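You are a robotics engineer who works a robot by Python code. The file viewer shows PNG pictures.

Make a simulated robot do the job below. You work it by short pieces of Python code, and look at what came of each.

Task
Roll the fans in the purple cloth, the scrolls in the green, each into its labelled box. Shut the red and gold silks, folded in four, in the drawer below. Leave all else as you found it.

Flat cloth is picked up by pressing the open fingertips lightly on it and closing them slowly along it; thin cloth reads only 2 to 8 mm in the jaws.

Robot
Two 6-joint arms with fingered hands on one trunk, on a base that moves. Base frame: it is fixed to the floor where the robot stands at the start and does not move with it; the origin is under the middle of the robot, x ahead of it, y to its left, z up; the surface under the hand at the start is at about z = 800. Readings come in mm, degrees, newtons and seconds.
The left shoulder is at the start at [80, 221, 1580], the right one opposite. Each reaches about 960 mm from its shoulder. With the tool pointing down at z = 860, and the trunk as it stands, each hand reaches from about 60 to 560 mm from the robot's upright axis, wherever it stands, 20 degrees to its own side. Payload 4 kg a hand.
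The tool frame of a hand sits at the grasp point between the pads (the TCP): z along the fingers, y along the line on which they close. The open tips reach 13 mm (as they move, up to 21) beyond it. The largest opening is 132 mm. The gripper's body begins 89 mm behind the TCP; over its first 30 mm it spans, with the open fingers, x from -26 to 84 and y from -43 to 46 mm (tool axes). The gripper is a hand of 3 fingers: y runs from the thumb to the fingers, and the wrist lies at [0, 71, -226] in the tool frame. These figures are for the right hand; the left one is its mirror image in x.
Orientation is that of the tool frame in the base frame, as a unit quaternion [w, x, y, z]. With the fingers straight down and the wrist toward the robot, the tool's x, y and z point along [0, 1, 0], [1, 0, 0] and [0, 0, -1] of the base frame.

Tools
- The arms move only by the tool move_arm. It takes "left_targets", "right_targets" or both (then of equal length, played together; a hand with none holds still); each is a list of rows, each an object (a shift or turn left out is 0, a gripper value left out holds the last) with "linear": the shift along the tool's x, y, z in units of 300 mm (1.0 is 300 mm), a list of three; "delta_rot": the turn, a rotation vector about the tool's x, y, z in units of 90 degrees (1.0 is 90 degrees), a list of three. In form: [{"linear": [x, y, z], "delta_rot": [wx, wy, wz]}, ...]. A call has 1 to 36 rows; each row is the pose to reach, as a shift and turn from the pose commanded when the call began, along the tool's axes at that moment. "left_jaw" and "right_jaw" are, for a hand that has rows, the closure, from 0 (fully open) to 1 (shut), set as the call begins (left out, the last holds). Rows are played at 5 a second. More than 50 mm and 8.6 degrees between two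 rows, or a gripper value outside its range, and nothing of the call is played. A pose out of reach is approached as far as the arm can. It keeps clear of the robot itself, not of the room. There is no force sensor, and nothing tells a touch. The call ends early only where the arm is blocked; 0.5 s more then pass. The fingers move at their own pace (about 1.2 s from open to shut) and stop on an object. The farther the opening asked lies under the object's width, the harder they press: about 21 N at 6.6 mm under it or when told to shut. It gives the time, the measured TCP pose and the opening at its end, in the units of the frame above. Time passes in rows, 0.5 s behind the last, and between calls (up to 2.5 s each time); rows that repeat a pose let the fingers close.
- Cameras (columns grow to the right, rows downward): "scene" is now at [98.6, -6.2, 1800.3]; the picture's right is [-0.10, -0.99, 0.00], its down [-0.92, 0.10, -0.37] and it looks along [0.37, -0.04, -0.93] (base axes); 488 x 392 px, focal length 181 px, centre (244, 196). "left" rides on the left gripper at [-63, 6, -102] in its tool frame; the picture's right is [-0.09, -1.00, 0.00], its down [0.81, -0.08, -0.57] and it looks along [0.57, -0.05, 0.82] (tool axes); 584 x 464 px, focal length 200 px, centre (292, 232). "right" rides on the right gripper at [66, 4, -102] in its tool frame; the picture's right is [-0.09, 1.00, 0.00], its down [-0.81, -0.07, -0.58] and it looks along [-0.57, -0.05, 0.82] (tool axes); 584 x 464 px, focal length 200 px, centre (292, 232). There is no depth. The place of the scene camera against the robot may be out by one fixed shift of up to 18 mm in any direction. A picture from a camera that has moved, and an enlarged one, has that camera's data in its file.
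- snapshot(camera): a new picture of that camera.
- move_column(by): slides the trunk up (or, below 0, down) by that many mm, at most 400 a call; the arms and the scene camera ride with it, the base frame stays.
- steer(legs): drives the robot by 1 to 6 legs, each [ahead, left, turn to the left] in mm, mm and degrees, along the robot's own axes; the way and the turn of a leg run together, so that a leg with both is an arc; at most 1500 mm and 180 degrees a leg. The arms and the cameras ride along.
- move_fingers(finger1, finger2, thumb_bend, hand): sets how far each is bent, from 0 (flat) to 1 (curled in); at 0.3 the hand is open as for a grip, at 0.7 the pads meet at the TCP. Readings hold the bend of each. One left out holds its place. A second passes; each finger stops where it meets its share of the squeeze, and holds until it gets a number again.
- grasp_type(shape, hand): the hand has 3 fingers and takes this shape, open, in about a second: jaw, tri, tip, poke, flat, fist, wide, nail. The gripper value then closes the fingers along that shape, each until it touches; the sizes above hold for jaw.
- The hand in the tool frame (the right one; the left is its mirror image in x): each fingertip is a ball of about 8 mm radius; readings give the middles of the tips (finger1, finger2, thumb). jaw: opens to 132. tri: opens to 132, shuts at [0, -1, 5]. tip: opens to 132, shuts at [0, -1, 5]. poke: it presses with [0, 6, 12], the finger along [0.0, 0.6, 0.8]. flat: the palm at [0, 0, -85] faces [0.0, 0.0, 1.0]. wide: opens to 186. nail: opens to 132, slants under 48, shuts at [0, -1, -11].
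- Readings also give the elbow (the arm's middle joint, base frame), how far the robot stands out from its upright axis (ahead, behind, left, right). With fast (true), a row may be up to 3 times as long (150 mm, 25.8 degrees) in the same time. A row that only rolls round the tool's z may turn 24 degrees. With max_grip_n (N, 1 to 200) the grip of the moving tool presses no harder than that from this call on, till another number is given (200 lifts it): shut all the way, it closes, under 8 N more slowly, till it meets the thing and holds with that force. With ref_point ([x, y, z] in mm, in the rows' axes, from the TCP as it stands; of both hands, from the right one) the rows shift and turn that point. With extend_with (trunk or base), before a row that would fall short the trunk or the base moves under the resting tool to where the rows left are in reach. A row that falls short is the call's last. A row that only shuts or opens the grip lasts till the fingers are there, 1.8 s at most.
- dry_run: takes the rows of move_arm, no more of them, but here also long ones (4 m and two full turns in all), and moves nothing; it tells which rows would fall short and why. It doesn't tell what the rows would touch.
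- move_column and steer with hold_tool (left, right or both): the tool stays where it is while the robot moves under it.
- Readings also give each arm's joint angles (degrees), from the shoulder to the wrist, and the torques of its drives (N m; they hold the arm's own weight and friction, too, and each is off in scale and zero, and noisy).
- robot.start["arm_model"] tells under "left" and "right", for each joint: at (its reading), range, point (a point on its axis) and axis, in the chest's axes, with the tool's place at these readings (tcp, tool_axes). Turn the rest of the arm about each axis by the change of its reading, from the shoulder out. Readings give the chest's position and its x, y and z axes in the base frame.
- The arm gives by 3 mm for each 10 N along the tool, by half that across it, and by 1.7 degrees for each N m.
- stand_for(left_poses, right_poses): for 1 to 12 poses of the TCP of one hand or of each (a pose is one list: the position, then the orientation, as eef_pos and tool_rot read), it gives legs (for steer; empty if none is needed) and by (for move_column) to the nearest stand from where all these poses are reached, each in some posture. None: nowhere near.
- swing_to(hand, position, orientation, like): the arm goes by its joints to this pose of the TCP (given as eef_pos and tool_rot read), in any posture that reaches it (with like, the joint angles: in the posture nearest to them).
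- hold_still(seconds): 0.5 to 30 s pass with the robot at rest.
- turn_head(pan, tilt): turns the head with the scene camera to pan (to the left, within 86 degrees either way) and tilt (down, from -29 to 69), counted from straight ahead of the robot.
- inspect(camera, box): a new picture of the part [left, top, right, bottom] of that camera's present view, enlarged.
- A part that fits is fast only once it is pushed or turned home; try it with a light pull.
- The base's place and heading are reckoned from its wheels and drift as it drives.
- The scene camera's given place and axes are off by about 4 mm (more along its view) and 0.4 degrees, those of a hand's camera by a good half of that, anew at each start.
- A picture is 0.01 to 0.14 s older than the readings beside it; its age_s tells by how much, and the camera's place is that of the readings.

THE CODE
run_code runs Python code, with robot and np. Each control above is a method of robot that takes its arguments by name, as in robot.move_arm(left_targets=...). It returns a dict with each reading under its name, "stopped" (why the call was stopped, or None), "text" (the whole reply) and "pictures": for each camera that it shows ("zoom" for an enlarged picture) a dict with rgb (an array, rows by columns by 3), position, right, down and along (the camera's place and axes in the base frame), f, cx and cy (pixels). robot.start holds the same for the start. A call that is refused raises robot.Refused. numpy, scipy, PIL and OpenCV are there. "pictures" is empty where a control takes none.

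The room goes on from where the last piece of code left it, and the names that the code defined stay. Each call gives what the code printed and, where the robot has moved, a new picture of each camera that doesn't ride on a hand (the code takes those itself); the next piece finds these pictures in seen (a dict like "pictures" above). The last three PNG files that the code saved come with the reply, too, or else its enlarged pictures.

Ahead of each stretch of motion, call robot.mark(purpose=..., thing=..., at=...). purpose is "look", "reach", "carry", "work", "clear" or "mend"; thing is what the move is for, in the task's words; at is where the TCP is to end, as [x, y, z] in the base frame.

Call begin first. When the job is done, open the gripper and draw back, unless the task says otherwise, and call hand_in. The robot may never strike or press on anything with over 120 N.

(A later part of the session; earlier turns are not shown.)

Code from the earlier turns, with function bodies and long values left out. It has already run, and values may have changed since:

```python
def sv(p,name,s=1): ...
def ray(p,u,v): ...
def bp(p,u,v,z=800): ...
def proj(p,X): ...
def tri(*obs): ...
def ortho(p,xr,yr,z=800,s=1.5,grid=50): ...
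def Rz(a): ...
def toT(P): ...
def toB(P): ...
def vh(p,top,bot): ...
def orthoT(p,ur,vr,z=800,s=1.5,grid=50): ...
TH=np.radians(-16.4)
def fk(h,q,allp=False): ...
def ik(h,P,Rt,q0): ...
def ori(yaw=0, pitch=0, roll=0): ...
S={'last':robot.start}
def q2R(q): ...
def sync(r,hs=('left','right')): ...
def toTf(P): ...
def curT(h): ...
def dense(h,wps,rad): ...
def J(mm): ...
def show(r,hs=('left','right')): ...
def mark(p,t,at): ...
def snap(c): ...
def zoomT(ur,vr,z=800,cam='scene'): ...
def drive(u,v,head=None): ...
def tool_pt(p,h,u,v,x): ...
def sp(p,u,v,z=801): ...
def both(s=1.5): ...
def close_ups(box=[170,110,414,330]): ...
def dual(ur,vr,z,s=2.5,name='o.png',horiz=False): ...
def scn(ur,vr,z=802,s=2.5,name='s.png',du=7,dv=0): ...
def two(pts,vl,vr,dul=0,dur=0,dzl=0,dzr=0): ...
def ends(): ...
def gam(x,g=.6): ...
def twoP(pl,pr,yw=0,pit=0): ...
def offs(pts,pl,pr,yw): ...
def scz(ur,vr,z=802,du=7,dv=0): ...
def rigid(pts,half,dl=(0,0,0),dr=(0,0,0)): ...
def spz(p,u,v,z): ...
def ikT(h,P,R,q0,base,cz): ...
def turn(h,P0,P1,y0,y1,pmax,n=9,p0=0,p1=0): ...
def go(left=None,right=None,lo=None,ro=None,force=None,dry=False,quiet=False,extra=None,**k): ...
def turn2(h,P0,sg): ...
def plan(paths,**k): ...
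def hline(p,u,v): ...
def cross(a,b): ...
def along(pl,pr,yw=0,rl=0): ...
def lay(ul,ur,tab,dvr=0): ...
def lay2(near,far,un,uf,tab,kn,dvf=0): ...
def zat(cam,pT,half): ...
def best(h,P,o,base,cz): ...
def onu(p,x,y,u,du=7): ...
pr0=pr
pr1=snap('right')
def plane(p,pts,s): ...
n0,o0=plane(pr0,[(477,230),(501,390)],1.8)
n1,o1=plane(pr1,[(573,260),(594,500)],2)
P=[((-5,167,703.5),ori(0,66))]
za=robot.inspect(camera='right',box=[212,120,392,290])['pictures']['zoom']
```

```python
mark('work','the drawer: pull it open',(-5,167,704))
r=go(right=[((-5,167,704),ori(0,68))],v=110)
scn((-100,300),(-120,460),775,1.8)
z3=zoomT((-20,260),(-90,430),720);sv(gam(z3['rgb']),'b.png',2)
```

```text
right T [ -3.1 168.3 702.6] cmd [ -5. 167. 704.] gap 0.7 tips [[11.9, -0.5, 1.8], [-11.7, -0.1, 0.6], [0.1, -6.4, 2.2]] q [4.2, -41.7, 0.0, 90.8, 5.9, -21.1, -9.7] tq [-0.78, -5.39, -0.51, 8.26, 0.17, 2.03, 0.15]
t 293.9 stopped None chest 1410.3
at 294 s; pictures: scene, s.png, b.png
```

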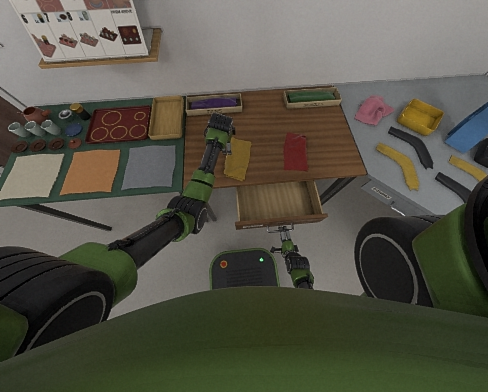

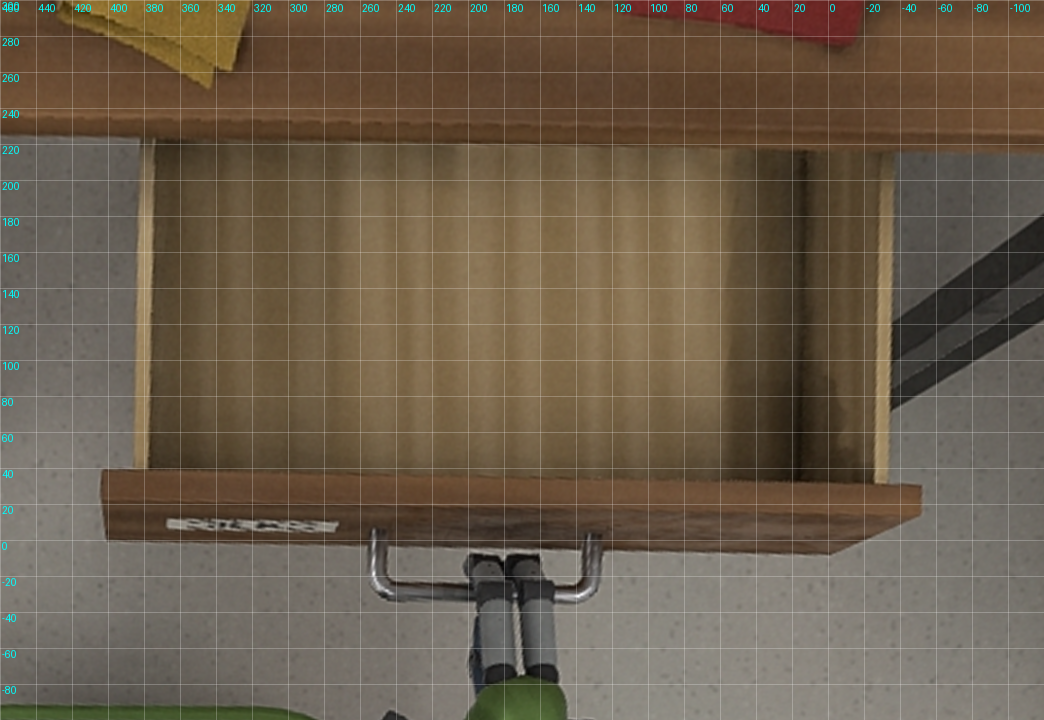

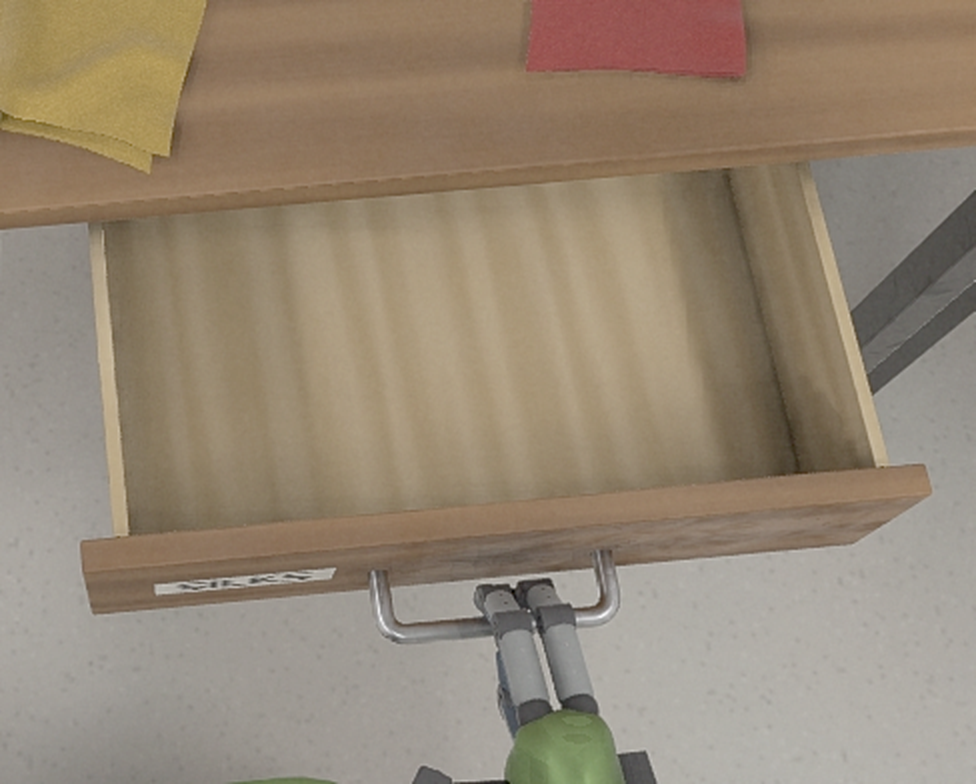

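```python
P=[((-90,167,704),ori(0,64))]
rr=go(right=P,dry=True,v=45)
if 'fall short' not in rr['text']:
    mark('work','the drawer: pull it open',(-90,167,704))
    try: r=go(right=P,v=45,force=12)
    except RuntimeError: show(S['last'])
    scn((-160,300),(-120,460),770,1.8)
```

```text
10 rows right hand would fall short: row 2 (row 2: the arm can't take that pose from this posture; short by 9.0 mm and 0.0 degrees; another posture of the arm reaches the last pose; with extend_with the robot looks for a place from which the rows are in reach)
right fingertips at the last pose, as now bent (base frame): [[-34.0, 198.0, 703.0], [-41.0, 175.0, 704.0], [-40.0, 187.0, 698.0]]
at 294 s; pictures: scene
```

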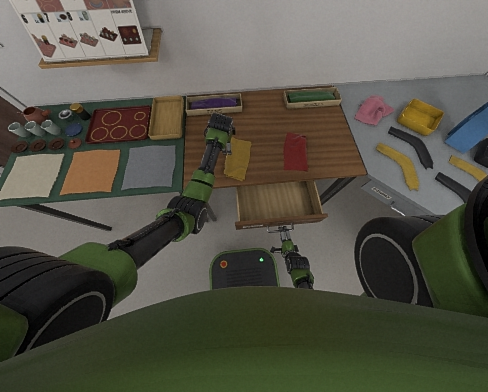

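```python
for v_,pit,sp in ((169,68,45),(171,68,45),(165,68,45),(167,72,60),(167,68,90),(169,68,70),(167,45,45),(167,52,45)):
    print(v_,pit,sp,end=': ')
    rows,poses=plan({'right':[((-90,v_,704),ori(0,pit))]},v=sp)
    t=robot.dry_run(right_targets=rows['right'])['text'];print(len(rows['right']),t.split('\n')[0][:150])
```

```text
169 68 45: 10 every row is in reach
171 68 45: 10 every row is in reach
165 68 45: 10 right hand would fall short: row 2, 3, 4 (row 2: the arm can't take that pose from this posture; short by 9.0 mm and 0.0 degrees; another posture of t
167 72 60: 8 every row is in reach
167 68 90: 6 every row is in reach
169 68 70: 7 every row is in reach
167 45 45: 10 right hand would fall short: row 4, 5, 6, 7, 8, 9, 10 (row 4: the arm would meet the robot's body; short by 9.0 mm and 2.0 degrees; another posture of
167 52 45: 10 right hand would fall short: row 2, 3, 4, 5, 6 (row 2: the arm would meet the robot's body; short by 5.0 mm and 1.0 degrees; another posture of the ar
at 294 s; pictures: scene
```

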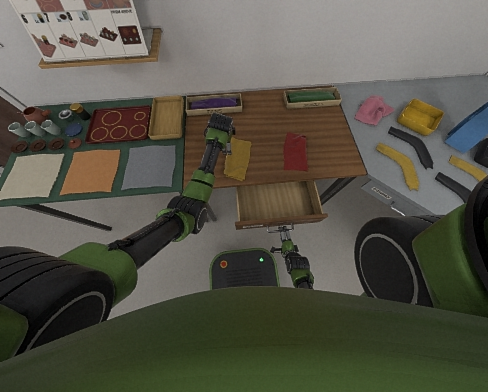

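```python
P=[((-90,169.5,704),ori(0,68))]
mark('work','the drawer: pull it open',(-90,169.5,704))
try: r=go(right=P,v=45,force=12)
except RuntimeError: show(S['last'])
scn((-160,300),(-120,460),770,1.8)
```

```text
right T [-89.1 170.5 703.3] cmd [-90.  169.5 704. ] gap 0.0 tips [[12.2, 0.2, 3.2], [-11.9, 0.5, 2.0], [0.0, -7.7, 2.6]] q [0.8, -50.1, 0.0, 90.0, 2.5, -11.8, -3.6] tq [-2.01, -9.61, -0.46, 6.15, -0.12, 1.66, -0.09]
t 296.3 stopped None chest 1409.9
at 296 s; pictures: scene, s.png
```

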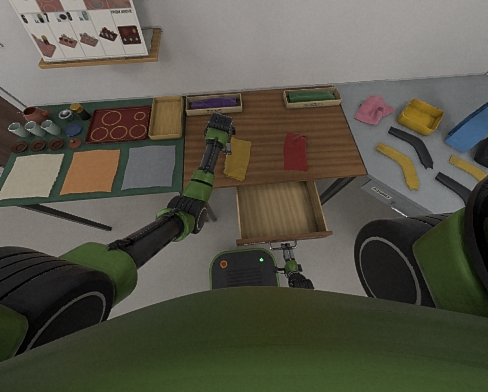

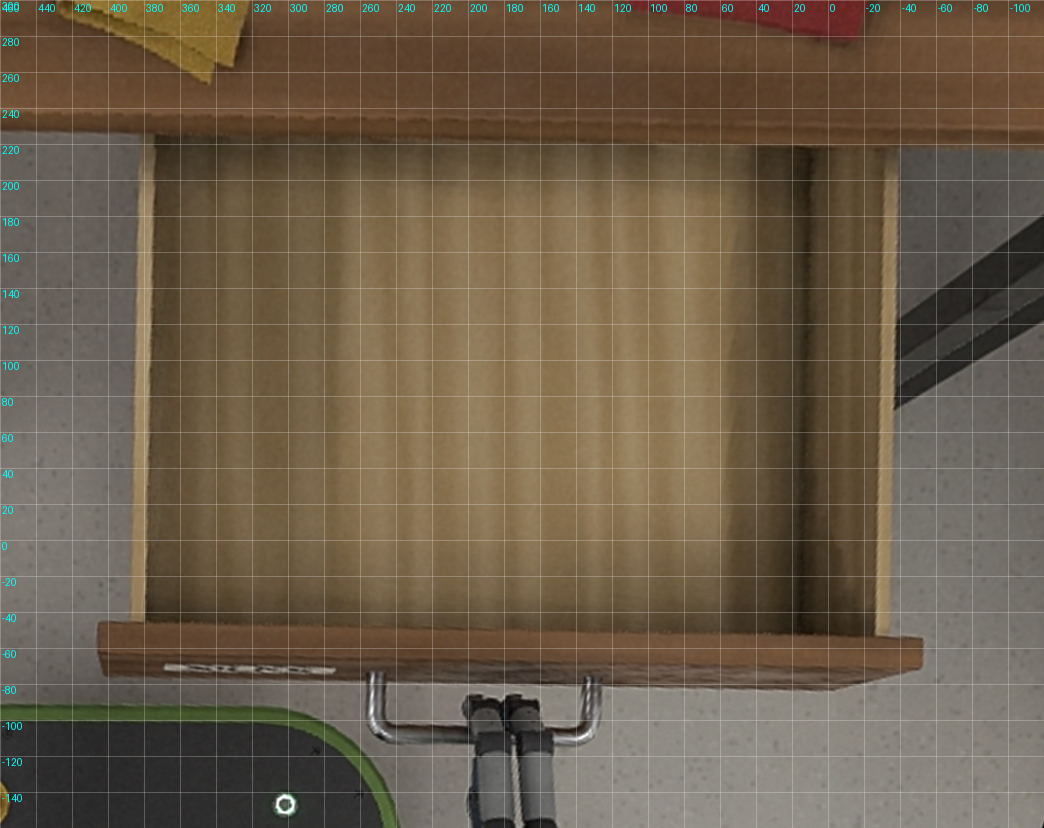

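```python
scn((200,560),(-70,470),804,2)
pl=snap('left');im=orthoT(pl,(200,560),(230,470),804,3,20);sv(im,'o.png',1) if isinstance(im,np.ndarray) else im.save('o.png')
```

```text
at 296 s; pictures: s.png, o.png
```

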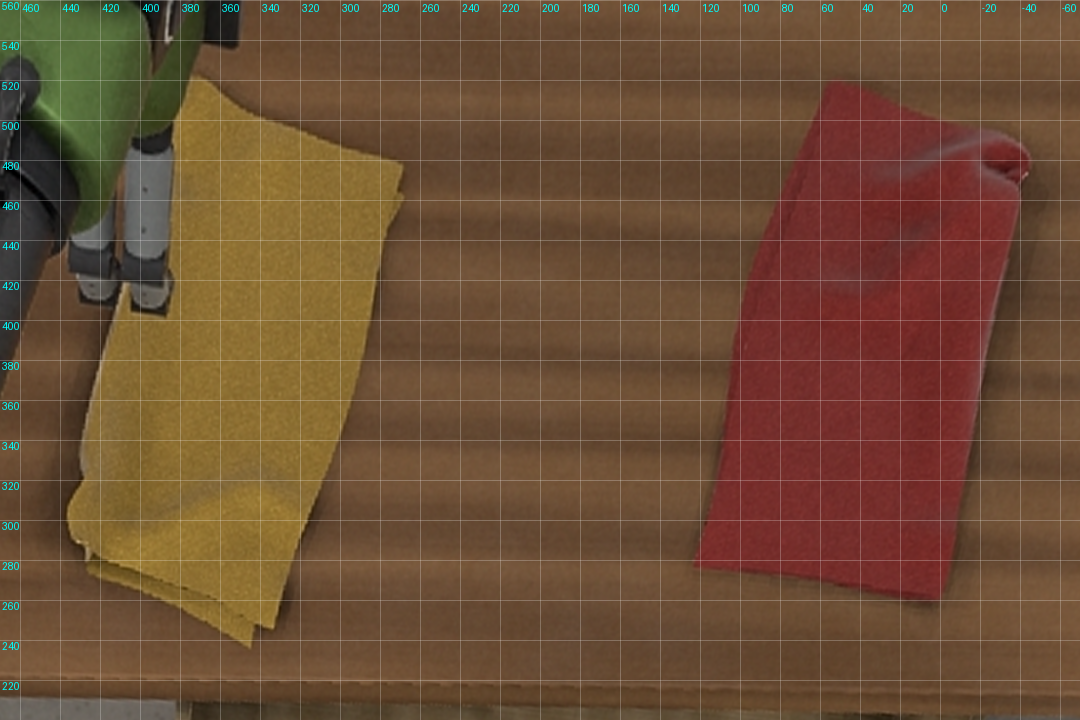

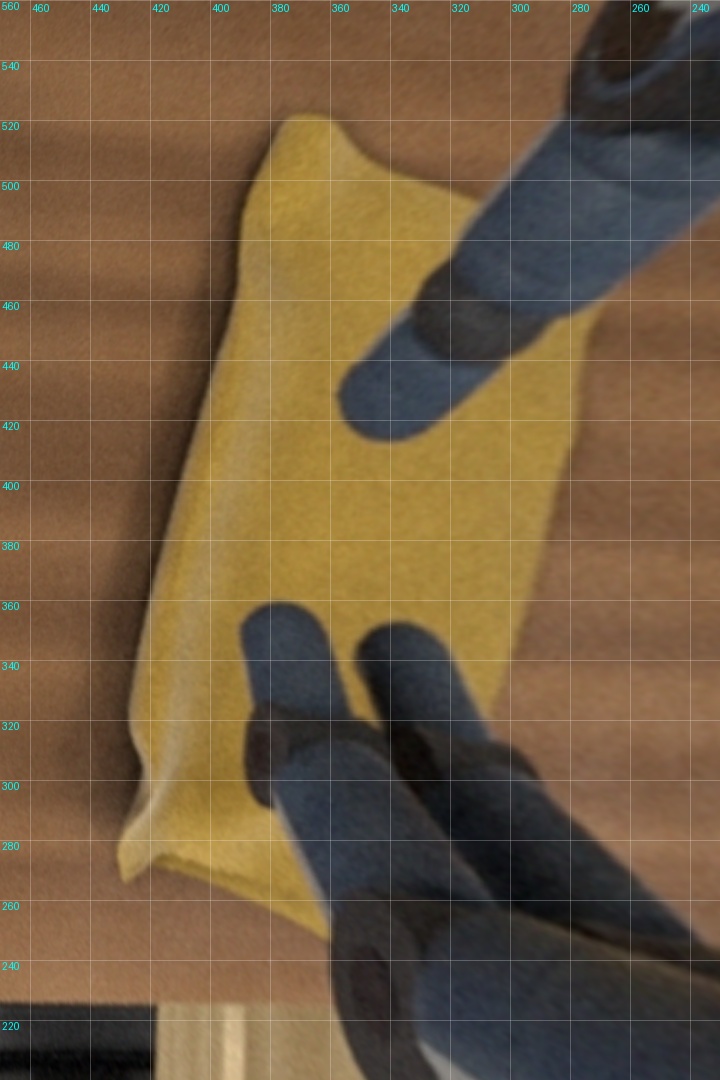

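```python
R1=[((-96,169.5,706),ori(0,68)),((-122,169.5,718),ori(0,66)),((-124,169.5,790),ori(0,62)),((-85,169.5,845),ori(0,58)),((40,169.5,880),ori(0,48)),((200,175,893),ori(0,38)),((330,185,895),ori(15,31))]
r=go(right=R1,dry=True,v=230,w=40)
R2=[((385,200,895),ori(40,27)),((395,215,895),ori(65,21)),((395,235,895),ori(92,14)),((388,262,893),ori(120,8)),((375,295,880),ori(148,2,1)),((363,318,850),ori(164,0,2.5))]
q=S['last']['right_joint angles']
for P,o in R1+R2:
    q,e=ikT('right',P,o,q,(-280.8,390.5),1410);print(P,q,e)
r=go(right=R1+R2,dry=True,v=300,w=56,extra=dict(fast=True))
```

```text
16 rows every row is in reach
right fingertips at the last pose, as now bent (base frame): [[371.0, 97.0, 892.0], [370.0, 73.0, 896.0], [364.0, 85.0, 890.0]]
(-96, 169.5, 706) [  0. -51.   0.  91.   0. -12.  -0.] 0.0
(-122, 169.5, 718) [  0. -55.   0.  94.   0. -14.  -0.] 0.0
(-124, 169.5, 790) [  0. -64.   0. 113.   0. -27.  -0.] 0.0
(-85, 169.5, 845) [  0. -65.   0. 127.   0. -45.  -0.] 0.0
(40, 169.5, 880) [ -0. -42.   0. 134.  -0. -85.   0.] 0.0
(200, 175, 893) [  -1.   -8.    0.  118.    0. -112.    1.] 0.0
(330, 185, 895) [  -4.   16.    0.   91.  -10. -115.  -12.] 1.3
(385, 200, 895) [  -8.   26.    0.   76.  -25. -109.  -33.] 0.0
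(395, 215, 895) [ -11.   29.    0.   70.  -36. -103.  -54.] 0.0
(395, 235, 895) [-14.  29.   0.  69. -42. -94. -77.] 0.0
(388, 262, 893) [ -16.   27.    0.   72.  -41.  -82. -102.] 0.0
(375, 295, 880) [ -17.   25.    0.   75.  -31.  -71. -127.] 0.0
(363, 318, 850) [ -18.   23.    0.   73.  -21.  -62. -141.] 0.0
27 rows right hand would fall short: row 23, 24, 25 (row 23: the arm would meet the other arm; short by 6.0 mm and 4.0 degrees; another posture of the arm reaches the last pose; with extend_with the robot looks for a place from which the rows are in reach)
right fingertips at the last pose, as now bent (base frame): [[432.0, 194.0, 848.0], [444.0, 214.0, 850.0], [444.0, 200.0, 848.0]]
at 296 s; pictures: scene
```

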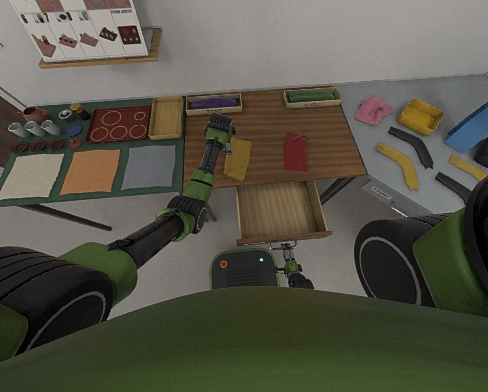

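```python
R1=[((-120,169.5,717),ori(0,66)),((-124,169.5,790),ori(0,62)),((-85,169.5,845),ori(0,58)),((40,169.5,880),ori(0,48)),((200,175,893),ori(0,40)),((335,185,895),ori(15,33))]
R2=[((385,195,895),ori(40,27)),((395,205,895),ori(65,21)),((392,218,895),ori(92,14)),((382,232,893),ori(120,8)),((368,258,880),ori(148,2,1)),((360,290,862),ori(162,0,2.5)),((362,317,845),ori(164,0,2.5))]
pL,oL=curT('left')
Lw=[(pL,oL)]*(len(R1)+len(R2)-2)+[((388,394,862),ori(-192,0,-2)),((387,391,845),ori(-193,0,-2.5))]
r=go(left=Lw,right=R1+R2,dry=True,v=280,w=56,extra=dict(fast=True))
L3=Lw+[((387,391,814.5),ori(-193,0,-2.5))];R3=R1+R2+[((362,317,814.5),ori(164,0,2.5))]
r3=go(left=L3,right=R3,dry=True,v=280,w=56,extra=dict(fast=True))
```

```text
28 rows right hand would fall short: row 6 (row 6: the arm would meet the robot's body; short by 48.0 mm and 4.0 degrees; another posture of the arm reaches the last pose; with extend_with the robot looks for a place from which the rows are in reach)
left fingertips at the last pose, as now bent (base frame): [[466.0, 289.0, 840.0], [454.0, 268.0, 841.0], [503.0, 255.0, 842.0]]
right fingertips at the last pose, as now bent (base frame): [[431.0, 193.0, 843.0], [443.0, 214.0, 845.0], [443.0, 199.0, 843.0]]
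29 rows every row is in reach
left fingertips at the last pose, as now bent (base frame): [[466.0, 289.0, 809.0], [454.0, 268.0, 810.0], [503.0, 255.0, 811.0]]
right fingertips at the last pose, as now bent (base frame): [[431.0, 193.0, 812.0], [443.0, 214.0, 814.0], [443.0, 199.0, 812.0]]
at 296 s; pictures: scene
```

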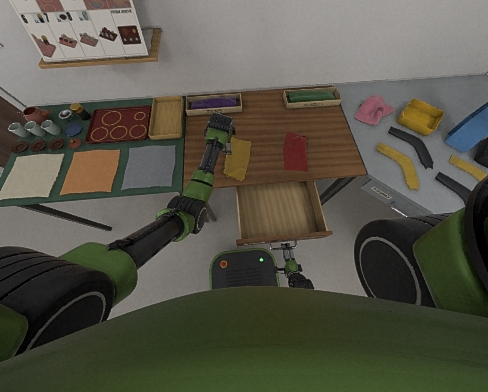

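```python
mark('clear','the drawer handle: let go',(-93,169.5,705))
r=go(right=[((-92,169.5,704.5),ori(0,68))],ro=33,force=200,v=40)
ok=None
for sp in (260,250,270,240,290,230):
    rows,poses=plan({'left':Lw,'right':R1+R2},v=sp,w=56)
    t=robot.dry_run(left_targets=rows['left'],right_targets=rows['right'])['text'].split('\n')[0];print(sp,len(rows['left']),t[:140])
    if 'every row' in t and len(rows['left'])<=36: ok=sp;break
if ok:
    mark('reach','gold silk: its middle line, for the second fold',(362,317,845))
    r=go(left=Lw,right=R1+R2,v=ok,w=56,extra=dict(fast=True))
    dual((220,540),(250,450),804,3,horiz=True)
    scn((200,560),(220,480),804,2.5)
```

```text
right T [-92.2 170.5 705.3] cmd [-92.  169.5 704.5] gap 29.6 tips [[11.6, 20.7, 5.2], [-12.1, 21.7, 5.3], [-0.2, -25.5, 4.4]] q [0.4, -50.5, 0.0, 90.4, 1.5, -11.8, -2.3] tq [-1.88, -9.32, -0.53, 4.55, -0.11, 0.43, 0.03]
t 297.1 stopped None chest 1410.0
260 29 every row is in reach
left T [385.6 392.5 845.7] cmd [387. 391. 845.] gap 32.0 tips [[-12.0, 24.4, 5.2], [12.1, 24.1, 5.2], [-0.6, -24.8, 4.2]] q [-20.3, 26.7, 0.0, 66.2, -4.3, -52.5, -170.0] tq [-0.07, 18.9, 0.27, 6.88, -0.04, 0.48, 0.0]
right T [361.9 318.5 846.4] cmd [362. 317. 845.] gap 31.8 tips [[12.6, 23.9, 4.8], [-12.2, 23.6, 6.0], [-0.2, -25.5, 4.4]] q [-18.4, 21.4, 0.0, 74.8, -21.7, -62.8, -140.8] tq [-1.31, 16.63, -0.47, 7.4, -0.24, 0.38, 0.02]
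t 303.8 stopped None chest 1410.5
at 304 s; pictures: scene, o.png, s.png
```

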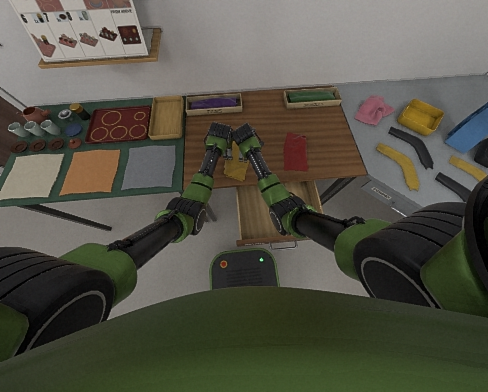

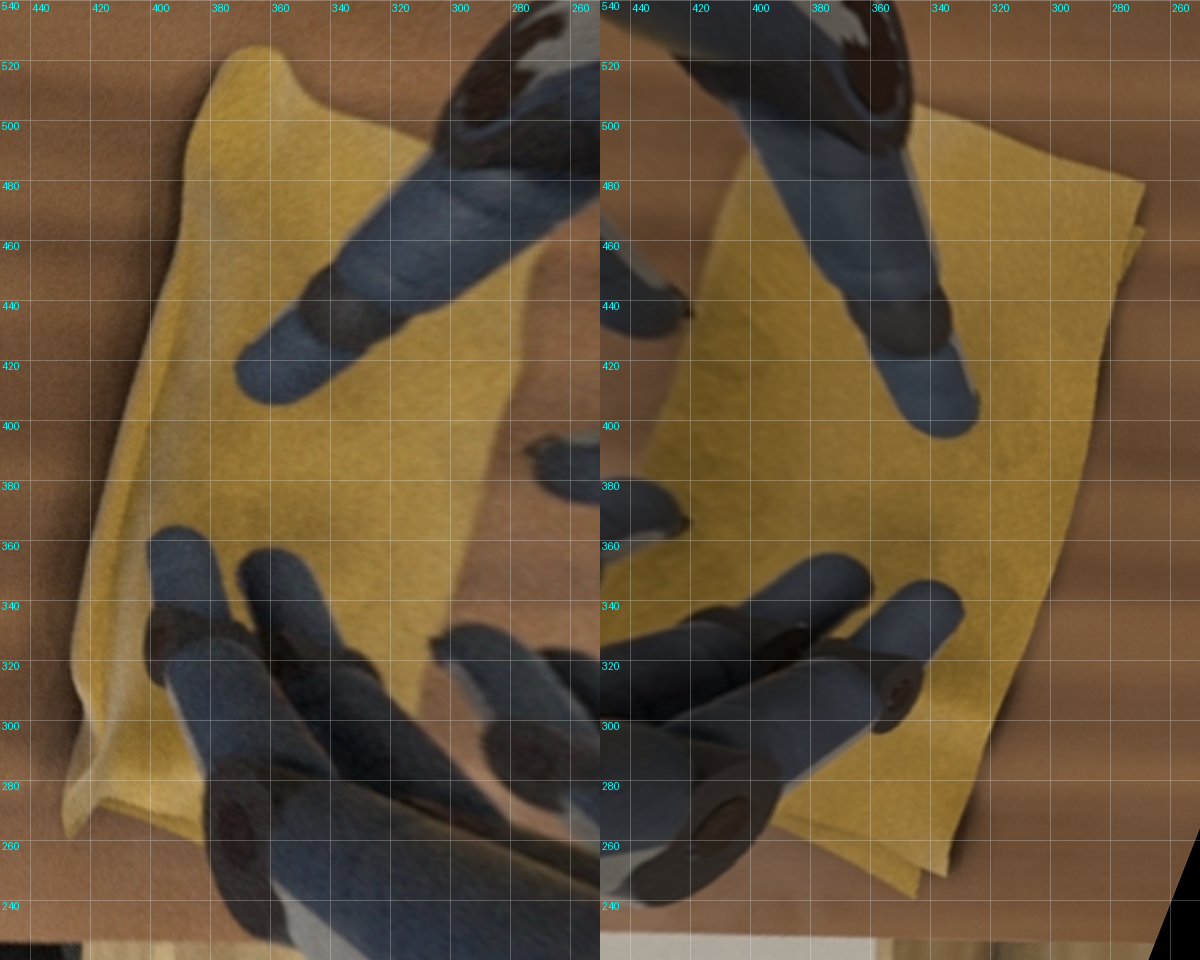

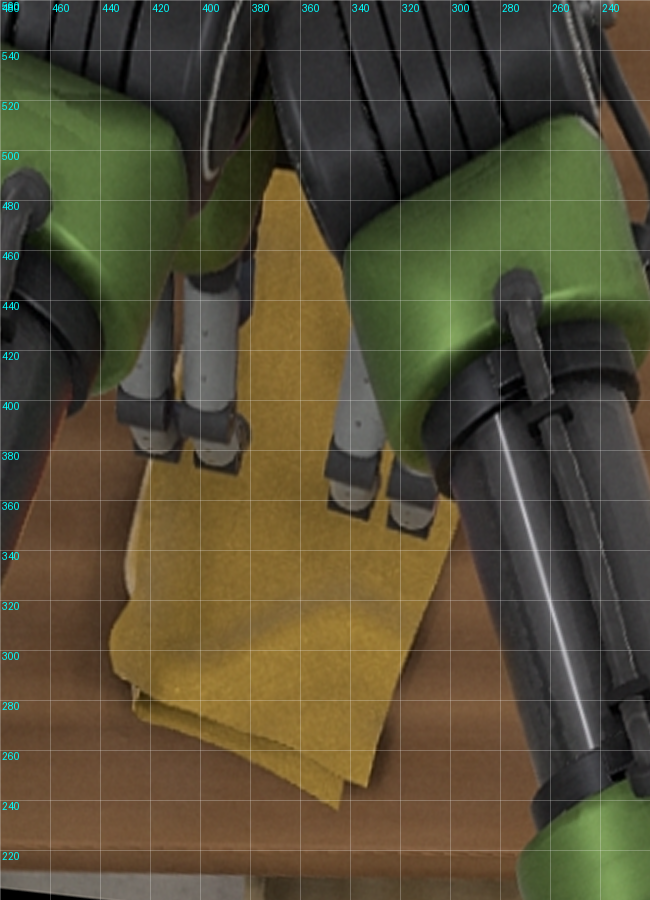

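```python
mark('work','gold silk: pinch both layers on the middle line',(361,317,814))
Lp=[((387.5,390.5,814.2),ori(-193,0,-2.5))];Rp=[((361,316,813.8),ori(164,0,2.5))]
r=go(left=Lp,right=Rp,v=70)
r=go(left=Lp,right=Rp,lo=0,ro=0,force=7,hold=5)
close_ups()
```

```text
left T [386.5 392.2 816. ] cmd [387.5 390.5 814.2] gap 32.1 tips [[-12.1, 23.3, 4.7], [12.1, 24.1, 5.2], [-0.6, -24.8, 4.2]] q [-20.3, 27.7, 0.0, 59.6, -4.7, -47.0, -169.4] tq [-0.19, 18.06, 0.63, 6.33, 0.02, 0.39, -0.01]
right T [360.8 317.6 815.9] cmd [361.  316.  813.8] gap 32.0 tips [[12.6, 23.9, 4.8], [-12.2, 23.6, 6.0], [-0.2, -25.5, 4.4]] q [-18.3, 21.4, 0.0, 69.6, -22.9, -57.9, -138.5] tq [-1.68, 15.12, -0.44, 6.15, -0.16, 0.29, 0.04]
t 304.9 stopped None chest 1410.7
left T [386.7 391.9 817.1] cmd [387.5 390.5 814.2] gap 0.0 tips [[-12.5, 6.3, 6.4], [12.0, 6.8, 6.9], [-0.6, -10.2, 5.0]] q [-20.3, 27.8, 0.0, 59.7, -4.6, -47.0, -169.5] tq [0.01, 16.09, 0.14, 5.29, 0.01, 0.36, -0.08]
right T [361.  317.7 816.8] cmd [361.  316.  813.8] gap 0.0 tips [[12.0, 4.5, 7.0], [-11.6, 4.8, 7.0], [-0.8, -8.7, 5.3]] q [-18.3, 21.5, 0.0, 69.6, -22.9, -57.9, -138.5] tq [-1.52, 14.18, -0.42, 5.6, -0.18, 0.08, -0.04]
t 306.7 stopped None chest 1410.6
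at 307 s; pictures: scene, c.png
```

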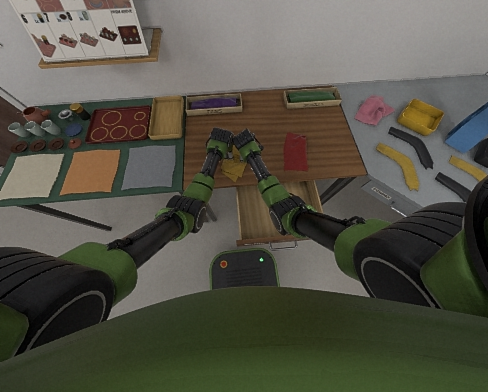

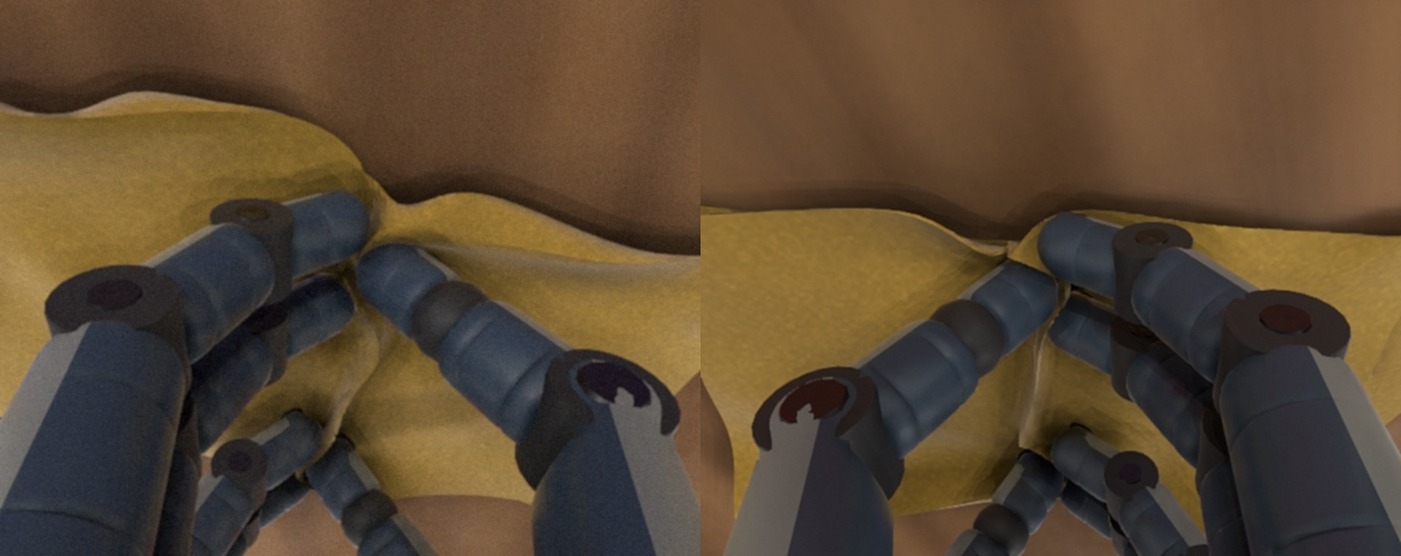

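```python
za=robot.inspect(camera='right',box=[240,175,340,255])['pictures']['zoom'];sv(gam(za['rgb']),'a.png',1.8)
zb=robot.inspect(camera='left',box=[240,255,340,335])['pictures']['zoom'];sv(gam(zb['rgb']),'b.png',1.8)
dual((220,540),(250,450),804,3,horiz=True)
```

```text
at 307 s; pictures: a.png, b.png, o.png
```

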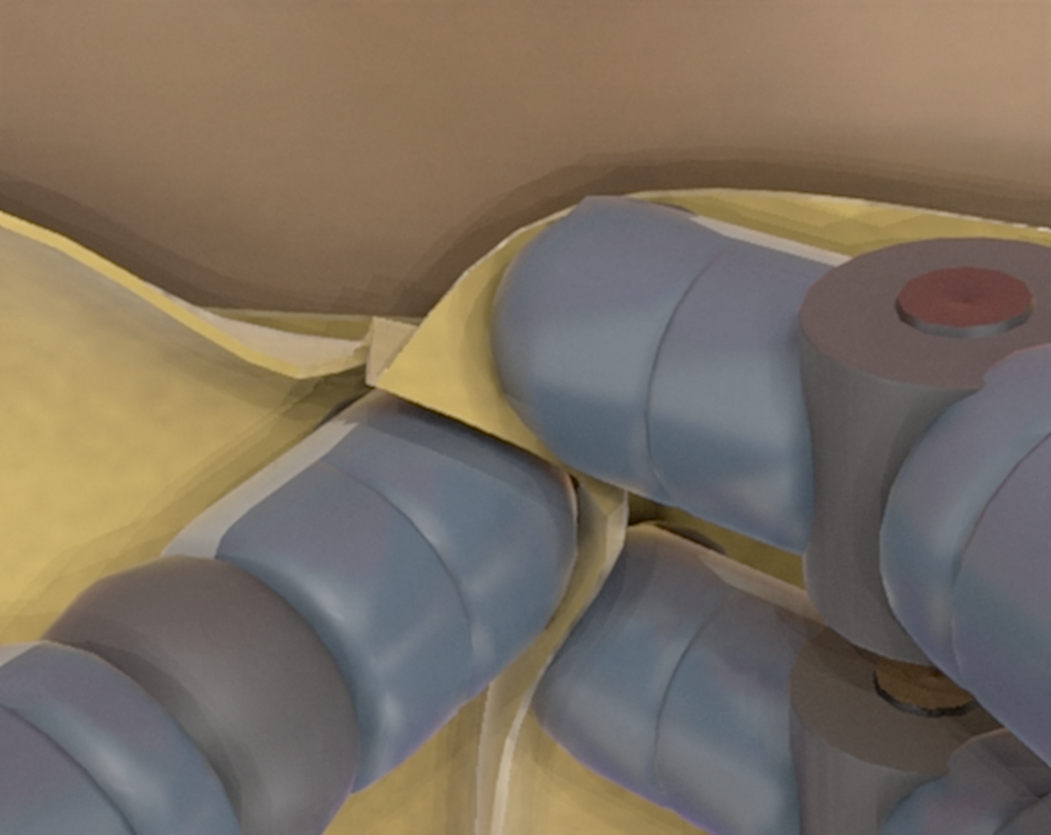

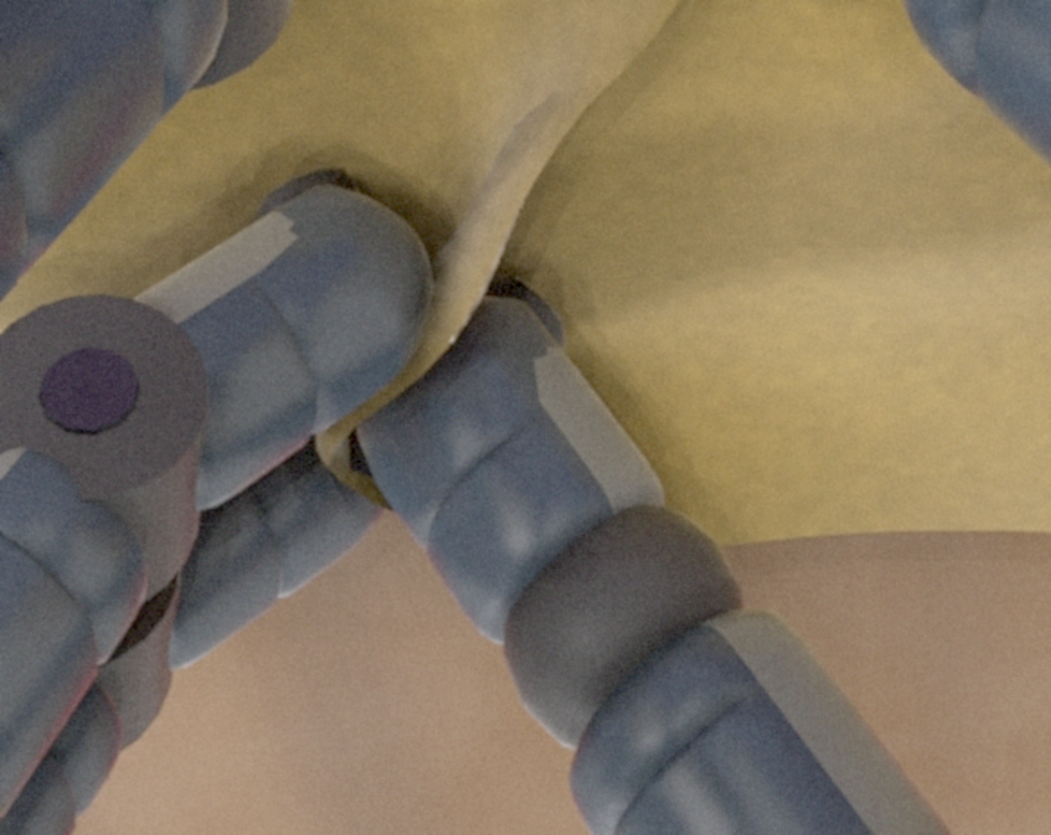

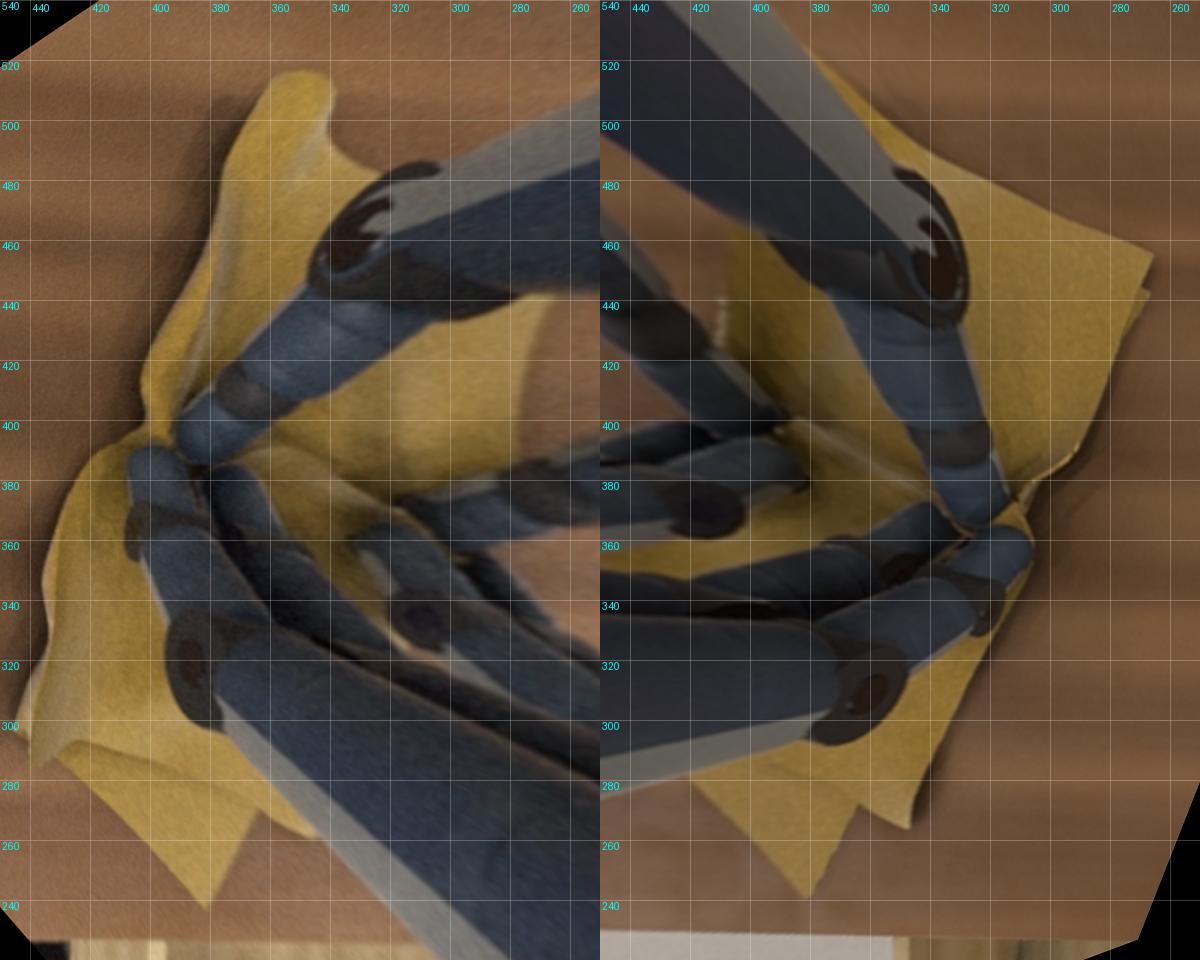

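```python
mark('work','gold silk: lift the middle line',(361,316,850))
r=go(left=[((387.5,390.5,850),ori(-193,0,-2.5))],right=[((361,316,850),ori(164,0,2.5))],v=50)
both(1.8)
dual((220,540),(250,460),804,3,horiz=True)
```

```text
left T [386.4 391.4 850.6] cmd [387.5 390.5 850. ] gap 0.0 tips [[-12.2, 4.8, 5.3], [10.9, 6.9, 6.1], [0.1, -7.6, 6.0]] q [-20.4, 26.9, 0.0, 66.8, -4.3, -53.3, -170.0] tq [0.92, 19.5, 0.26, 7.37, -0.2, 0.44, -0.2]
right T [361.1 317.6 850.6] cmd [361. 316. 850.] gap 0.0 tips [[11.9, 5.5, 5.6], [-11.7, 3.8, 5.8], [0.4, -8.1, 6.0]] q [-18.3, 21.2, 0.0, 75.8, -21.5, -63.5, -141.2] tq [-1.01, 16.86, -0.46, 7.08, -0.5, 0.2, -0.13]
t 308.8 stopped None chest 1410.5
at 309 s; pictures: scene, l.png, r.png, o.png
```

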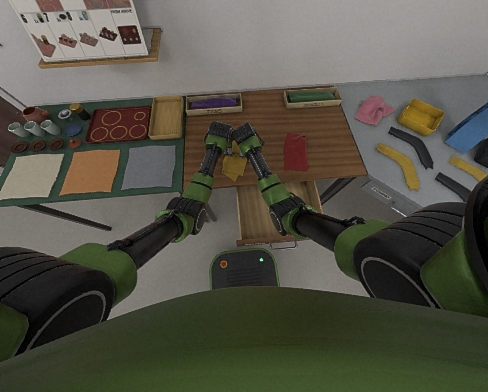

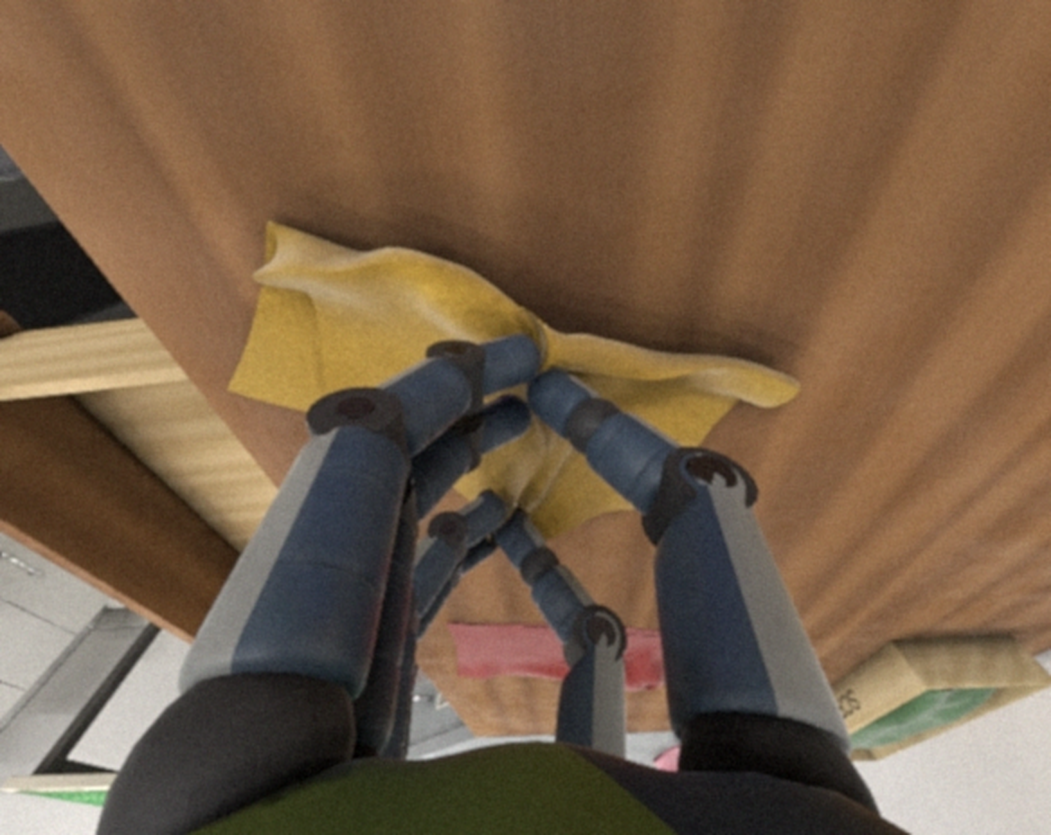

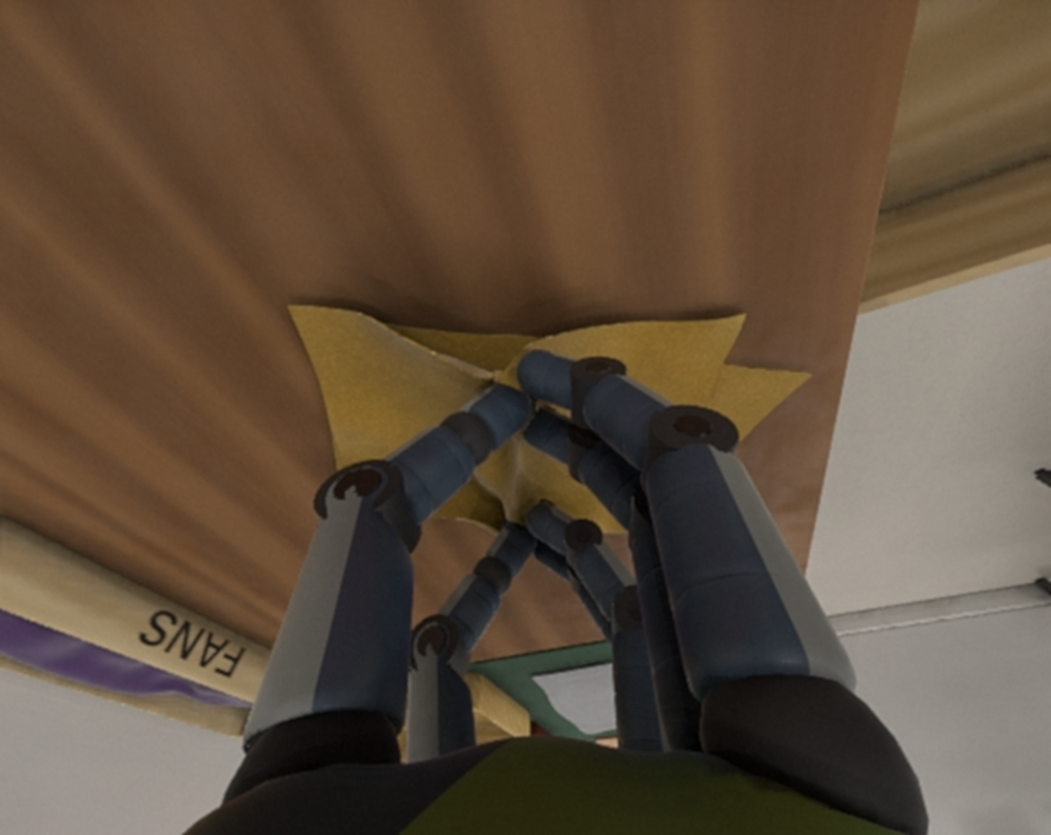

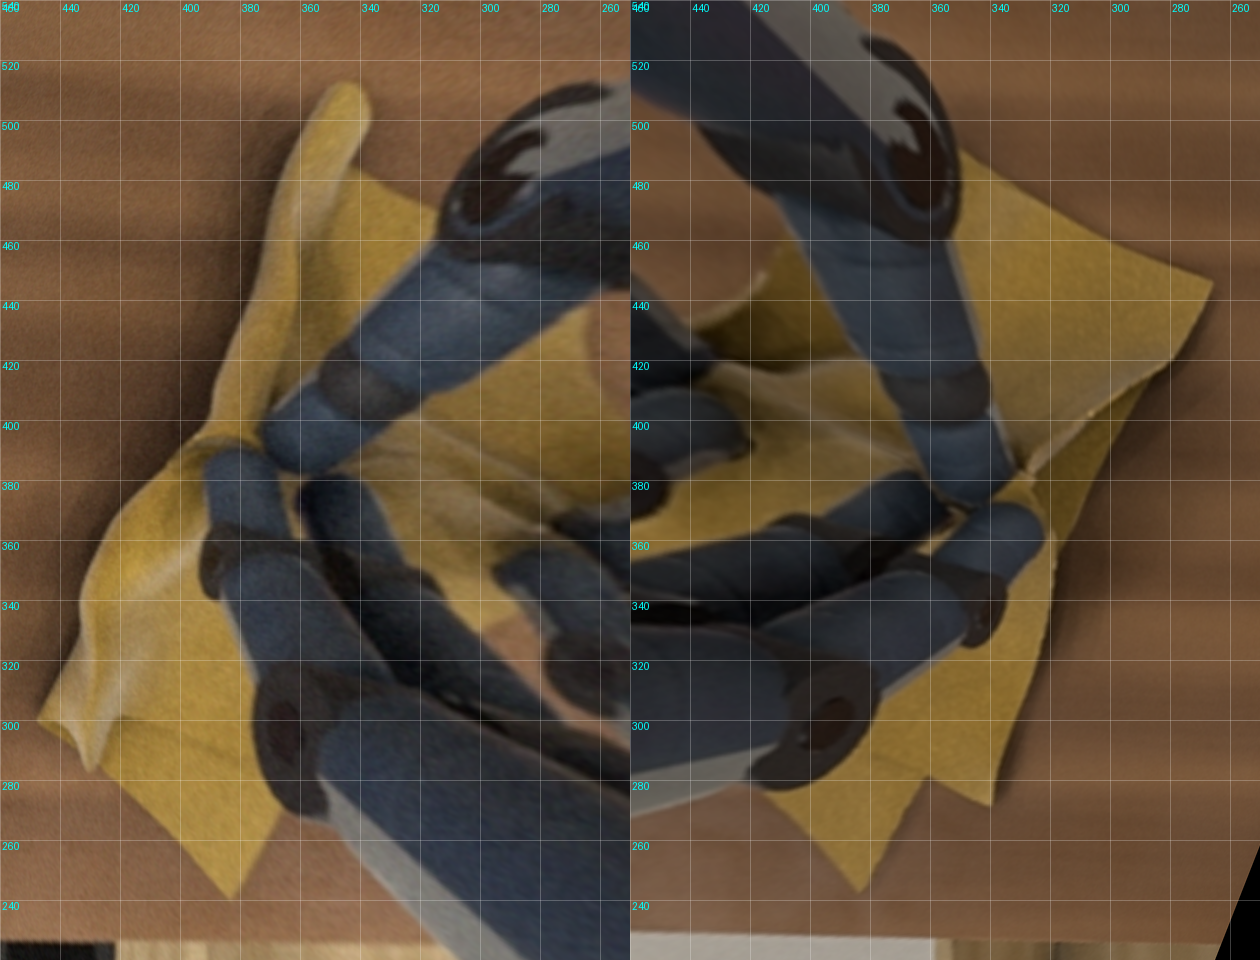

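```python
cL=np.array([387.5,390.5]);cR=np.array([361,316.]);c0=(cL+cR)/2
def pair(c,z,dy,pit=0):
    Rm=Rz(np.radians(dy))[:2,:2]
    a=np.array(c)+Rm@(cL-c0);b=np.array(c)+Rm@(cR-c0)
    return ((a[0],a[1],z),ori(-193+dy,pit,-2.5)),((b[0],b[1],z),ori(164+dy,pit,2.5))
way=[pair(c0,826,0),pair((362,354),821,4),pair((306,356),821,20)]
L=[w[0] for w in way];R=[w[1] for w in way]
r=go(left=L,right=R,dry=True,v=70,rad=8)
for pit in (35,45,55):
    for cz in (1410,1300):
        k=rigid([(207,352,801,0,pit)],39)
        print(pit,cz,ikT('left',*k['left'][0],[-30,-10,0,100,-30,-30,-140],(-280.8,390.5),cz),ikT('right',*k['right'][0],[-20,-10,0,100,-20,-30,-160],(-280.8,390.5),cz))
```

```text
9 rows every row is in reach
left fingertips at the last pose, as now bent (base frame): [[402.0, 307.0, 816.0], [397.0, 283.0, 816.0], [412.0, 293.0, 816.0]]
right fingertips at the last pose, as now bent (base frame): [[376.0, 208.0, 815.0], [382.0, 231.0, 816.0], [391.0, 217.0, 817.0]]
35 1410 (array([-45.,  -9.,   0.,  90., -77., -44., -93.]), 0.0) (array([-33., -16.,   0.,  96., -77., -33., -96.]), 0.0)
35 1300 (array([ -45.,  -10.,    0.,  110.,  -61.,  -51., -116.]), 0.0) (array([ -33.,  -18.,    0.,  116.,  -54.,  -40., -124.]), 0.0)
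45 1410 (array([-48.,  -9.,   0.,  85., -97., -48., -75.]), 0.0) (array([ -36.,  -17.,    0.,   91., -103.,  -37.,  -70.]), 0.0)
45 1300 (array([-48., -13.,   0., 106., -80., -48., -99.]), 0.0) (array([ -36.,  -21.,    0.,  113.,  -78.,  -36., -101.]), 0.0)
55 1410 (array([ -50.,   -8.,    0.,   77., -112.,  -56.,  -60.]), 0.0) (array([ -38.,  -16.,    0.,   83., -122.,  -46.,  -52.]), 0.0)
55 1300 (array([-50., -14.,   0., 101., -99., -51., -82.]), 0.0) (array([ -38.,  -22.,    0.,  107., -104.,  -39.,  -76.]), 0.0)
at 309 s; pictures: scene
```

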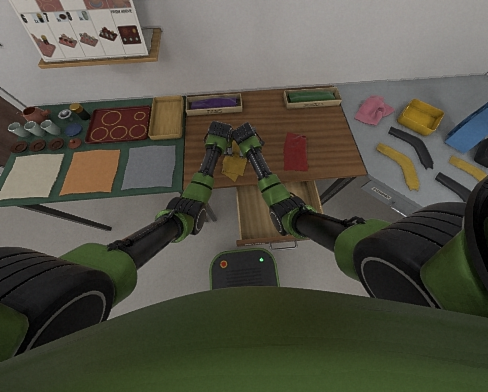

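```python
mark('mend','gold silk: slide the strip till its near end overhangs',(306,356,821))
r=go(left=L,right=R,v=70,rad=8)
dual((160,480),(250,480),804,3,horiz=True)
scn((160,480),(220,480),804,2.5)
```

```text
left T [305.3 396.8 821.3] cmd [305.7 395.5 821. ] gap 0.0 tips [[-12.2, 4.8, 5.3], [10.9, 6.9, 6.1], [0.1, -7.6, 6.0]] q [-26.0, 15.0, 0.0, 79.6, -22.0, -60.4, -140.7] tq [1.42, 13.73, 0.23, 6.87, -0.48, 0.24, -0.23]
right T [306.5 317.8 821.8] cmd [306.3 316.5 821. ] gap 0.0 tips [[11.9, 5.5, 5.6], [-11.7, 3.8, 5.8], [0.4, -8.1, 6.0]] q [-17.5, 11.0, 0.0, 85.1, -7.7, -56.4, -163.9] tq [-0.98, 13.07, -0.22, 7.54, -0.46, 0.2, -0.14]
t 311.3 stopped None chest 1410.5
at 312 s; pictures: scene, o.png, s.png
```

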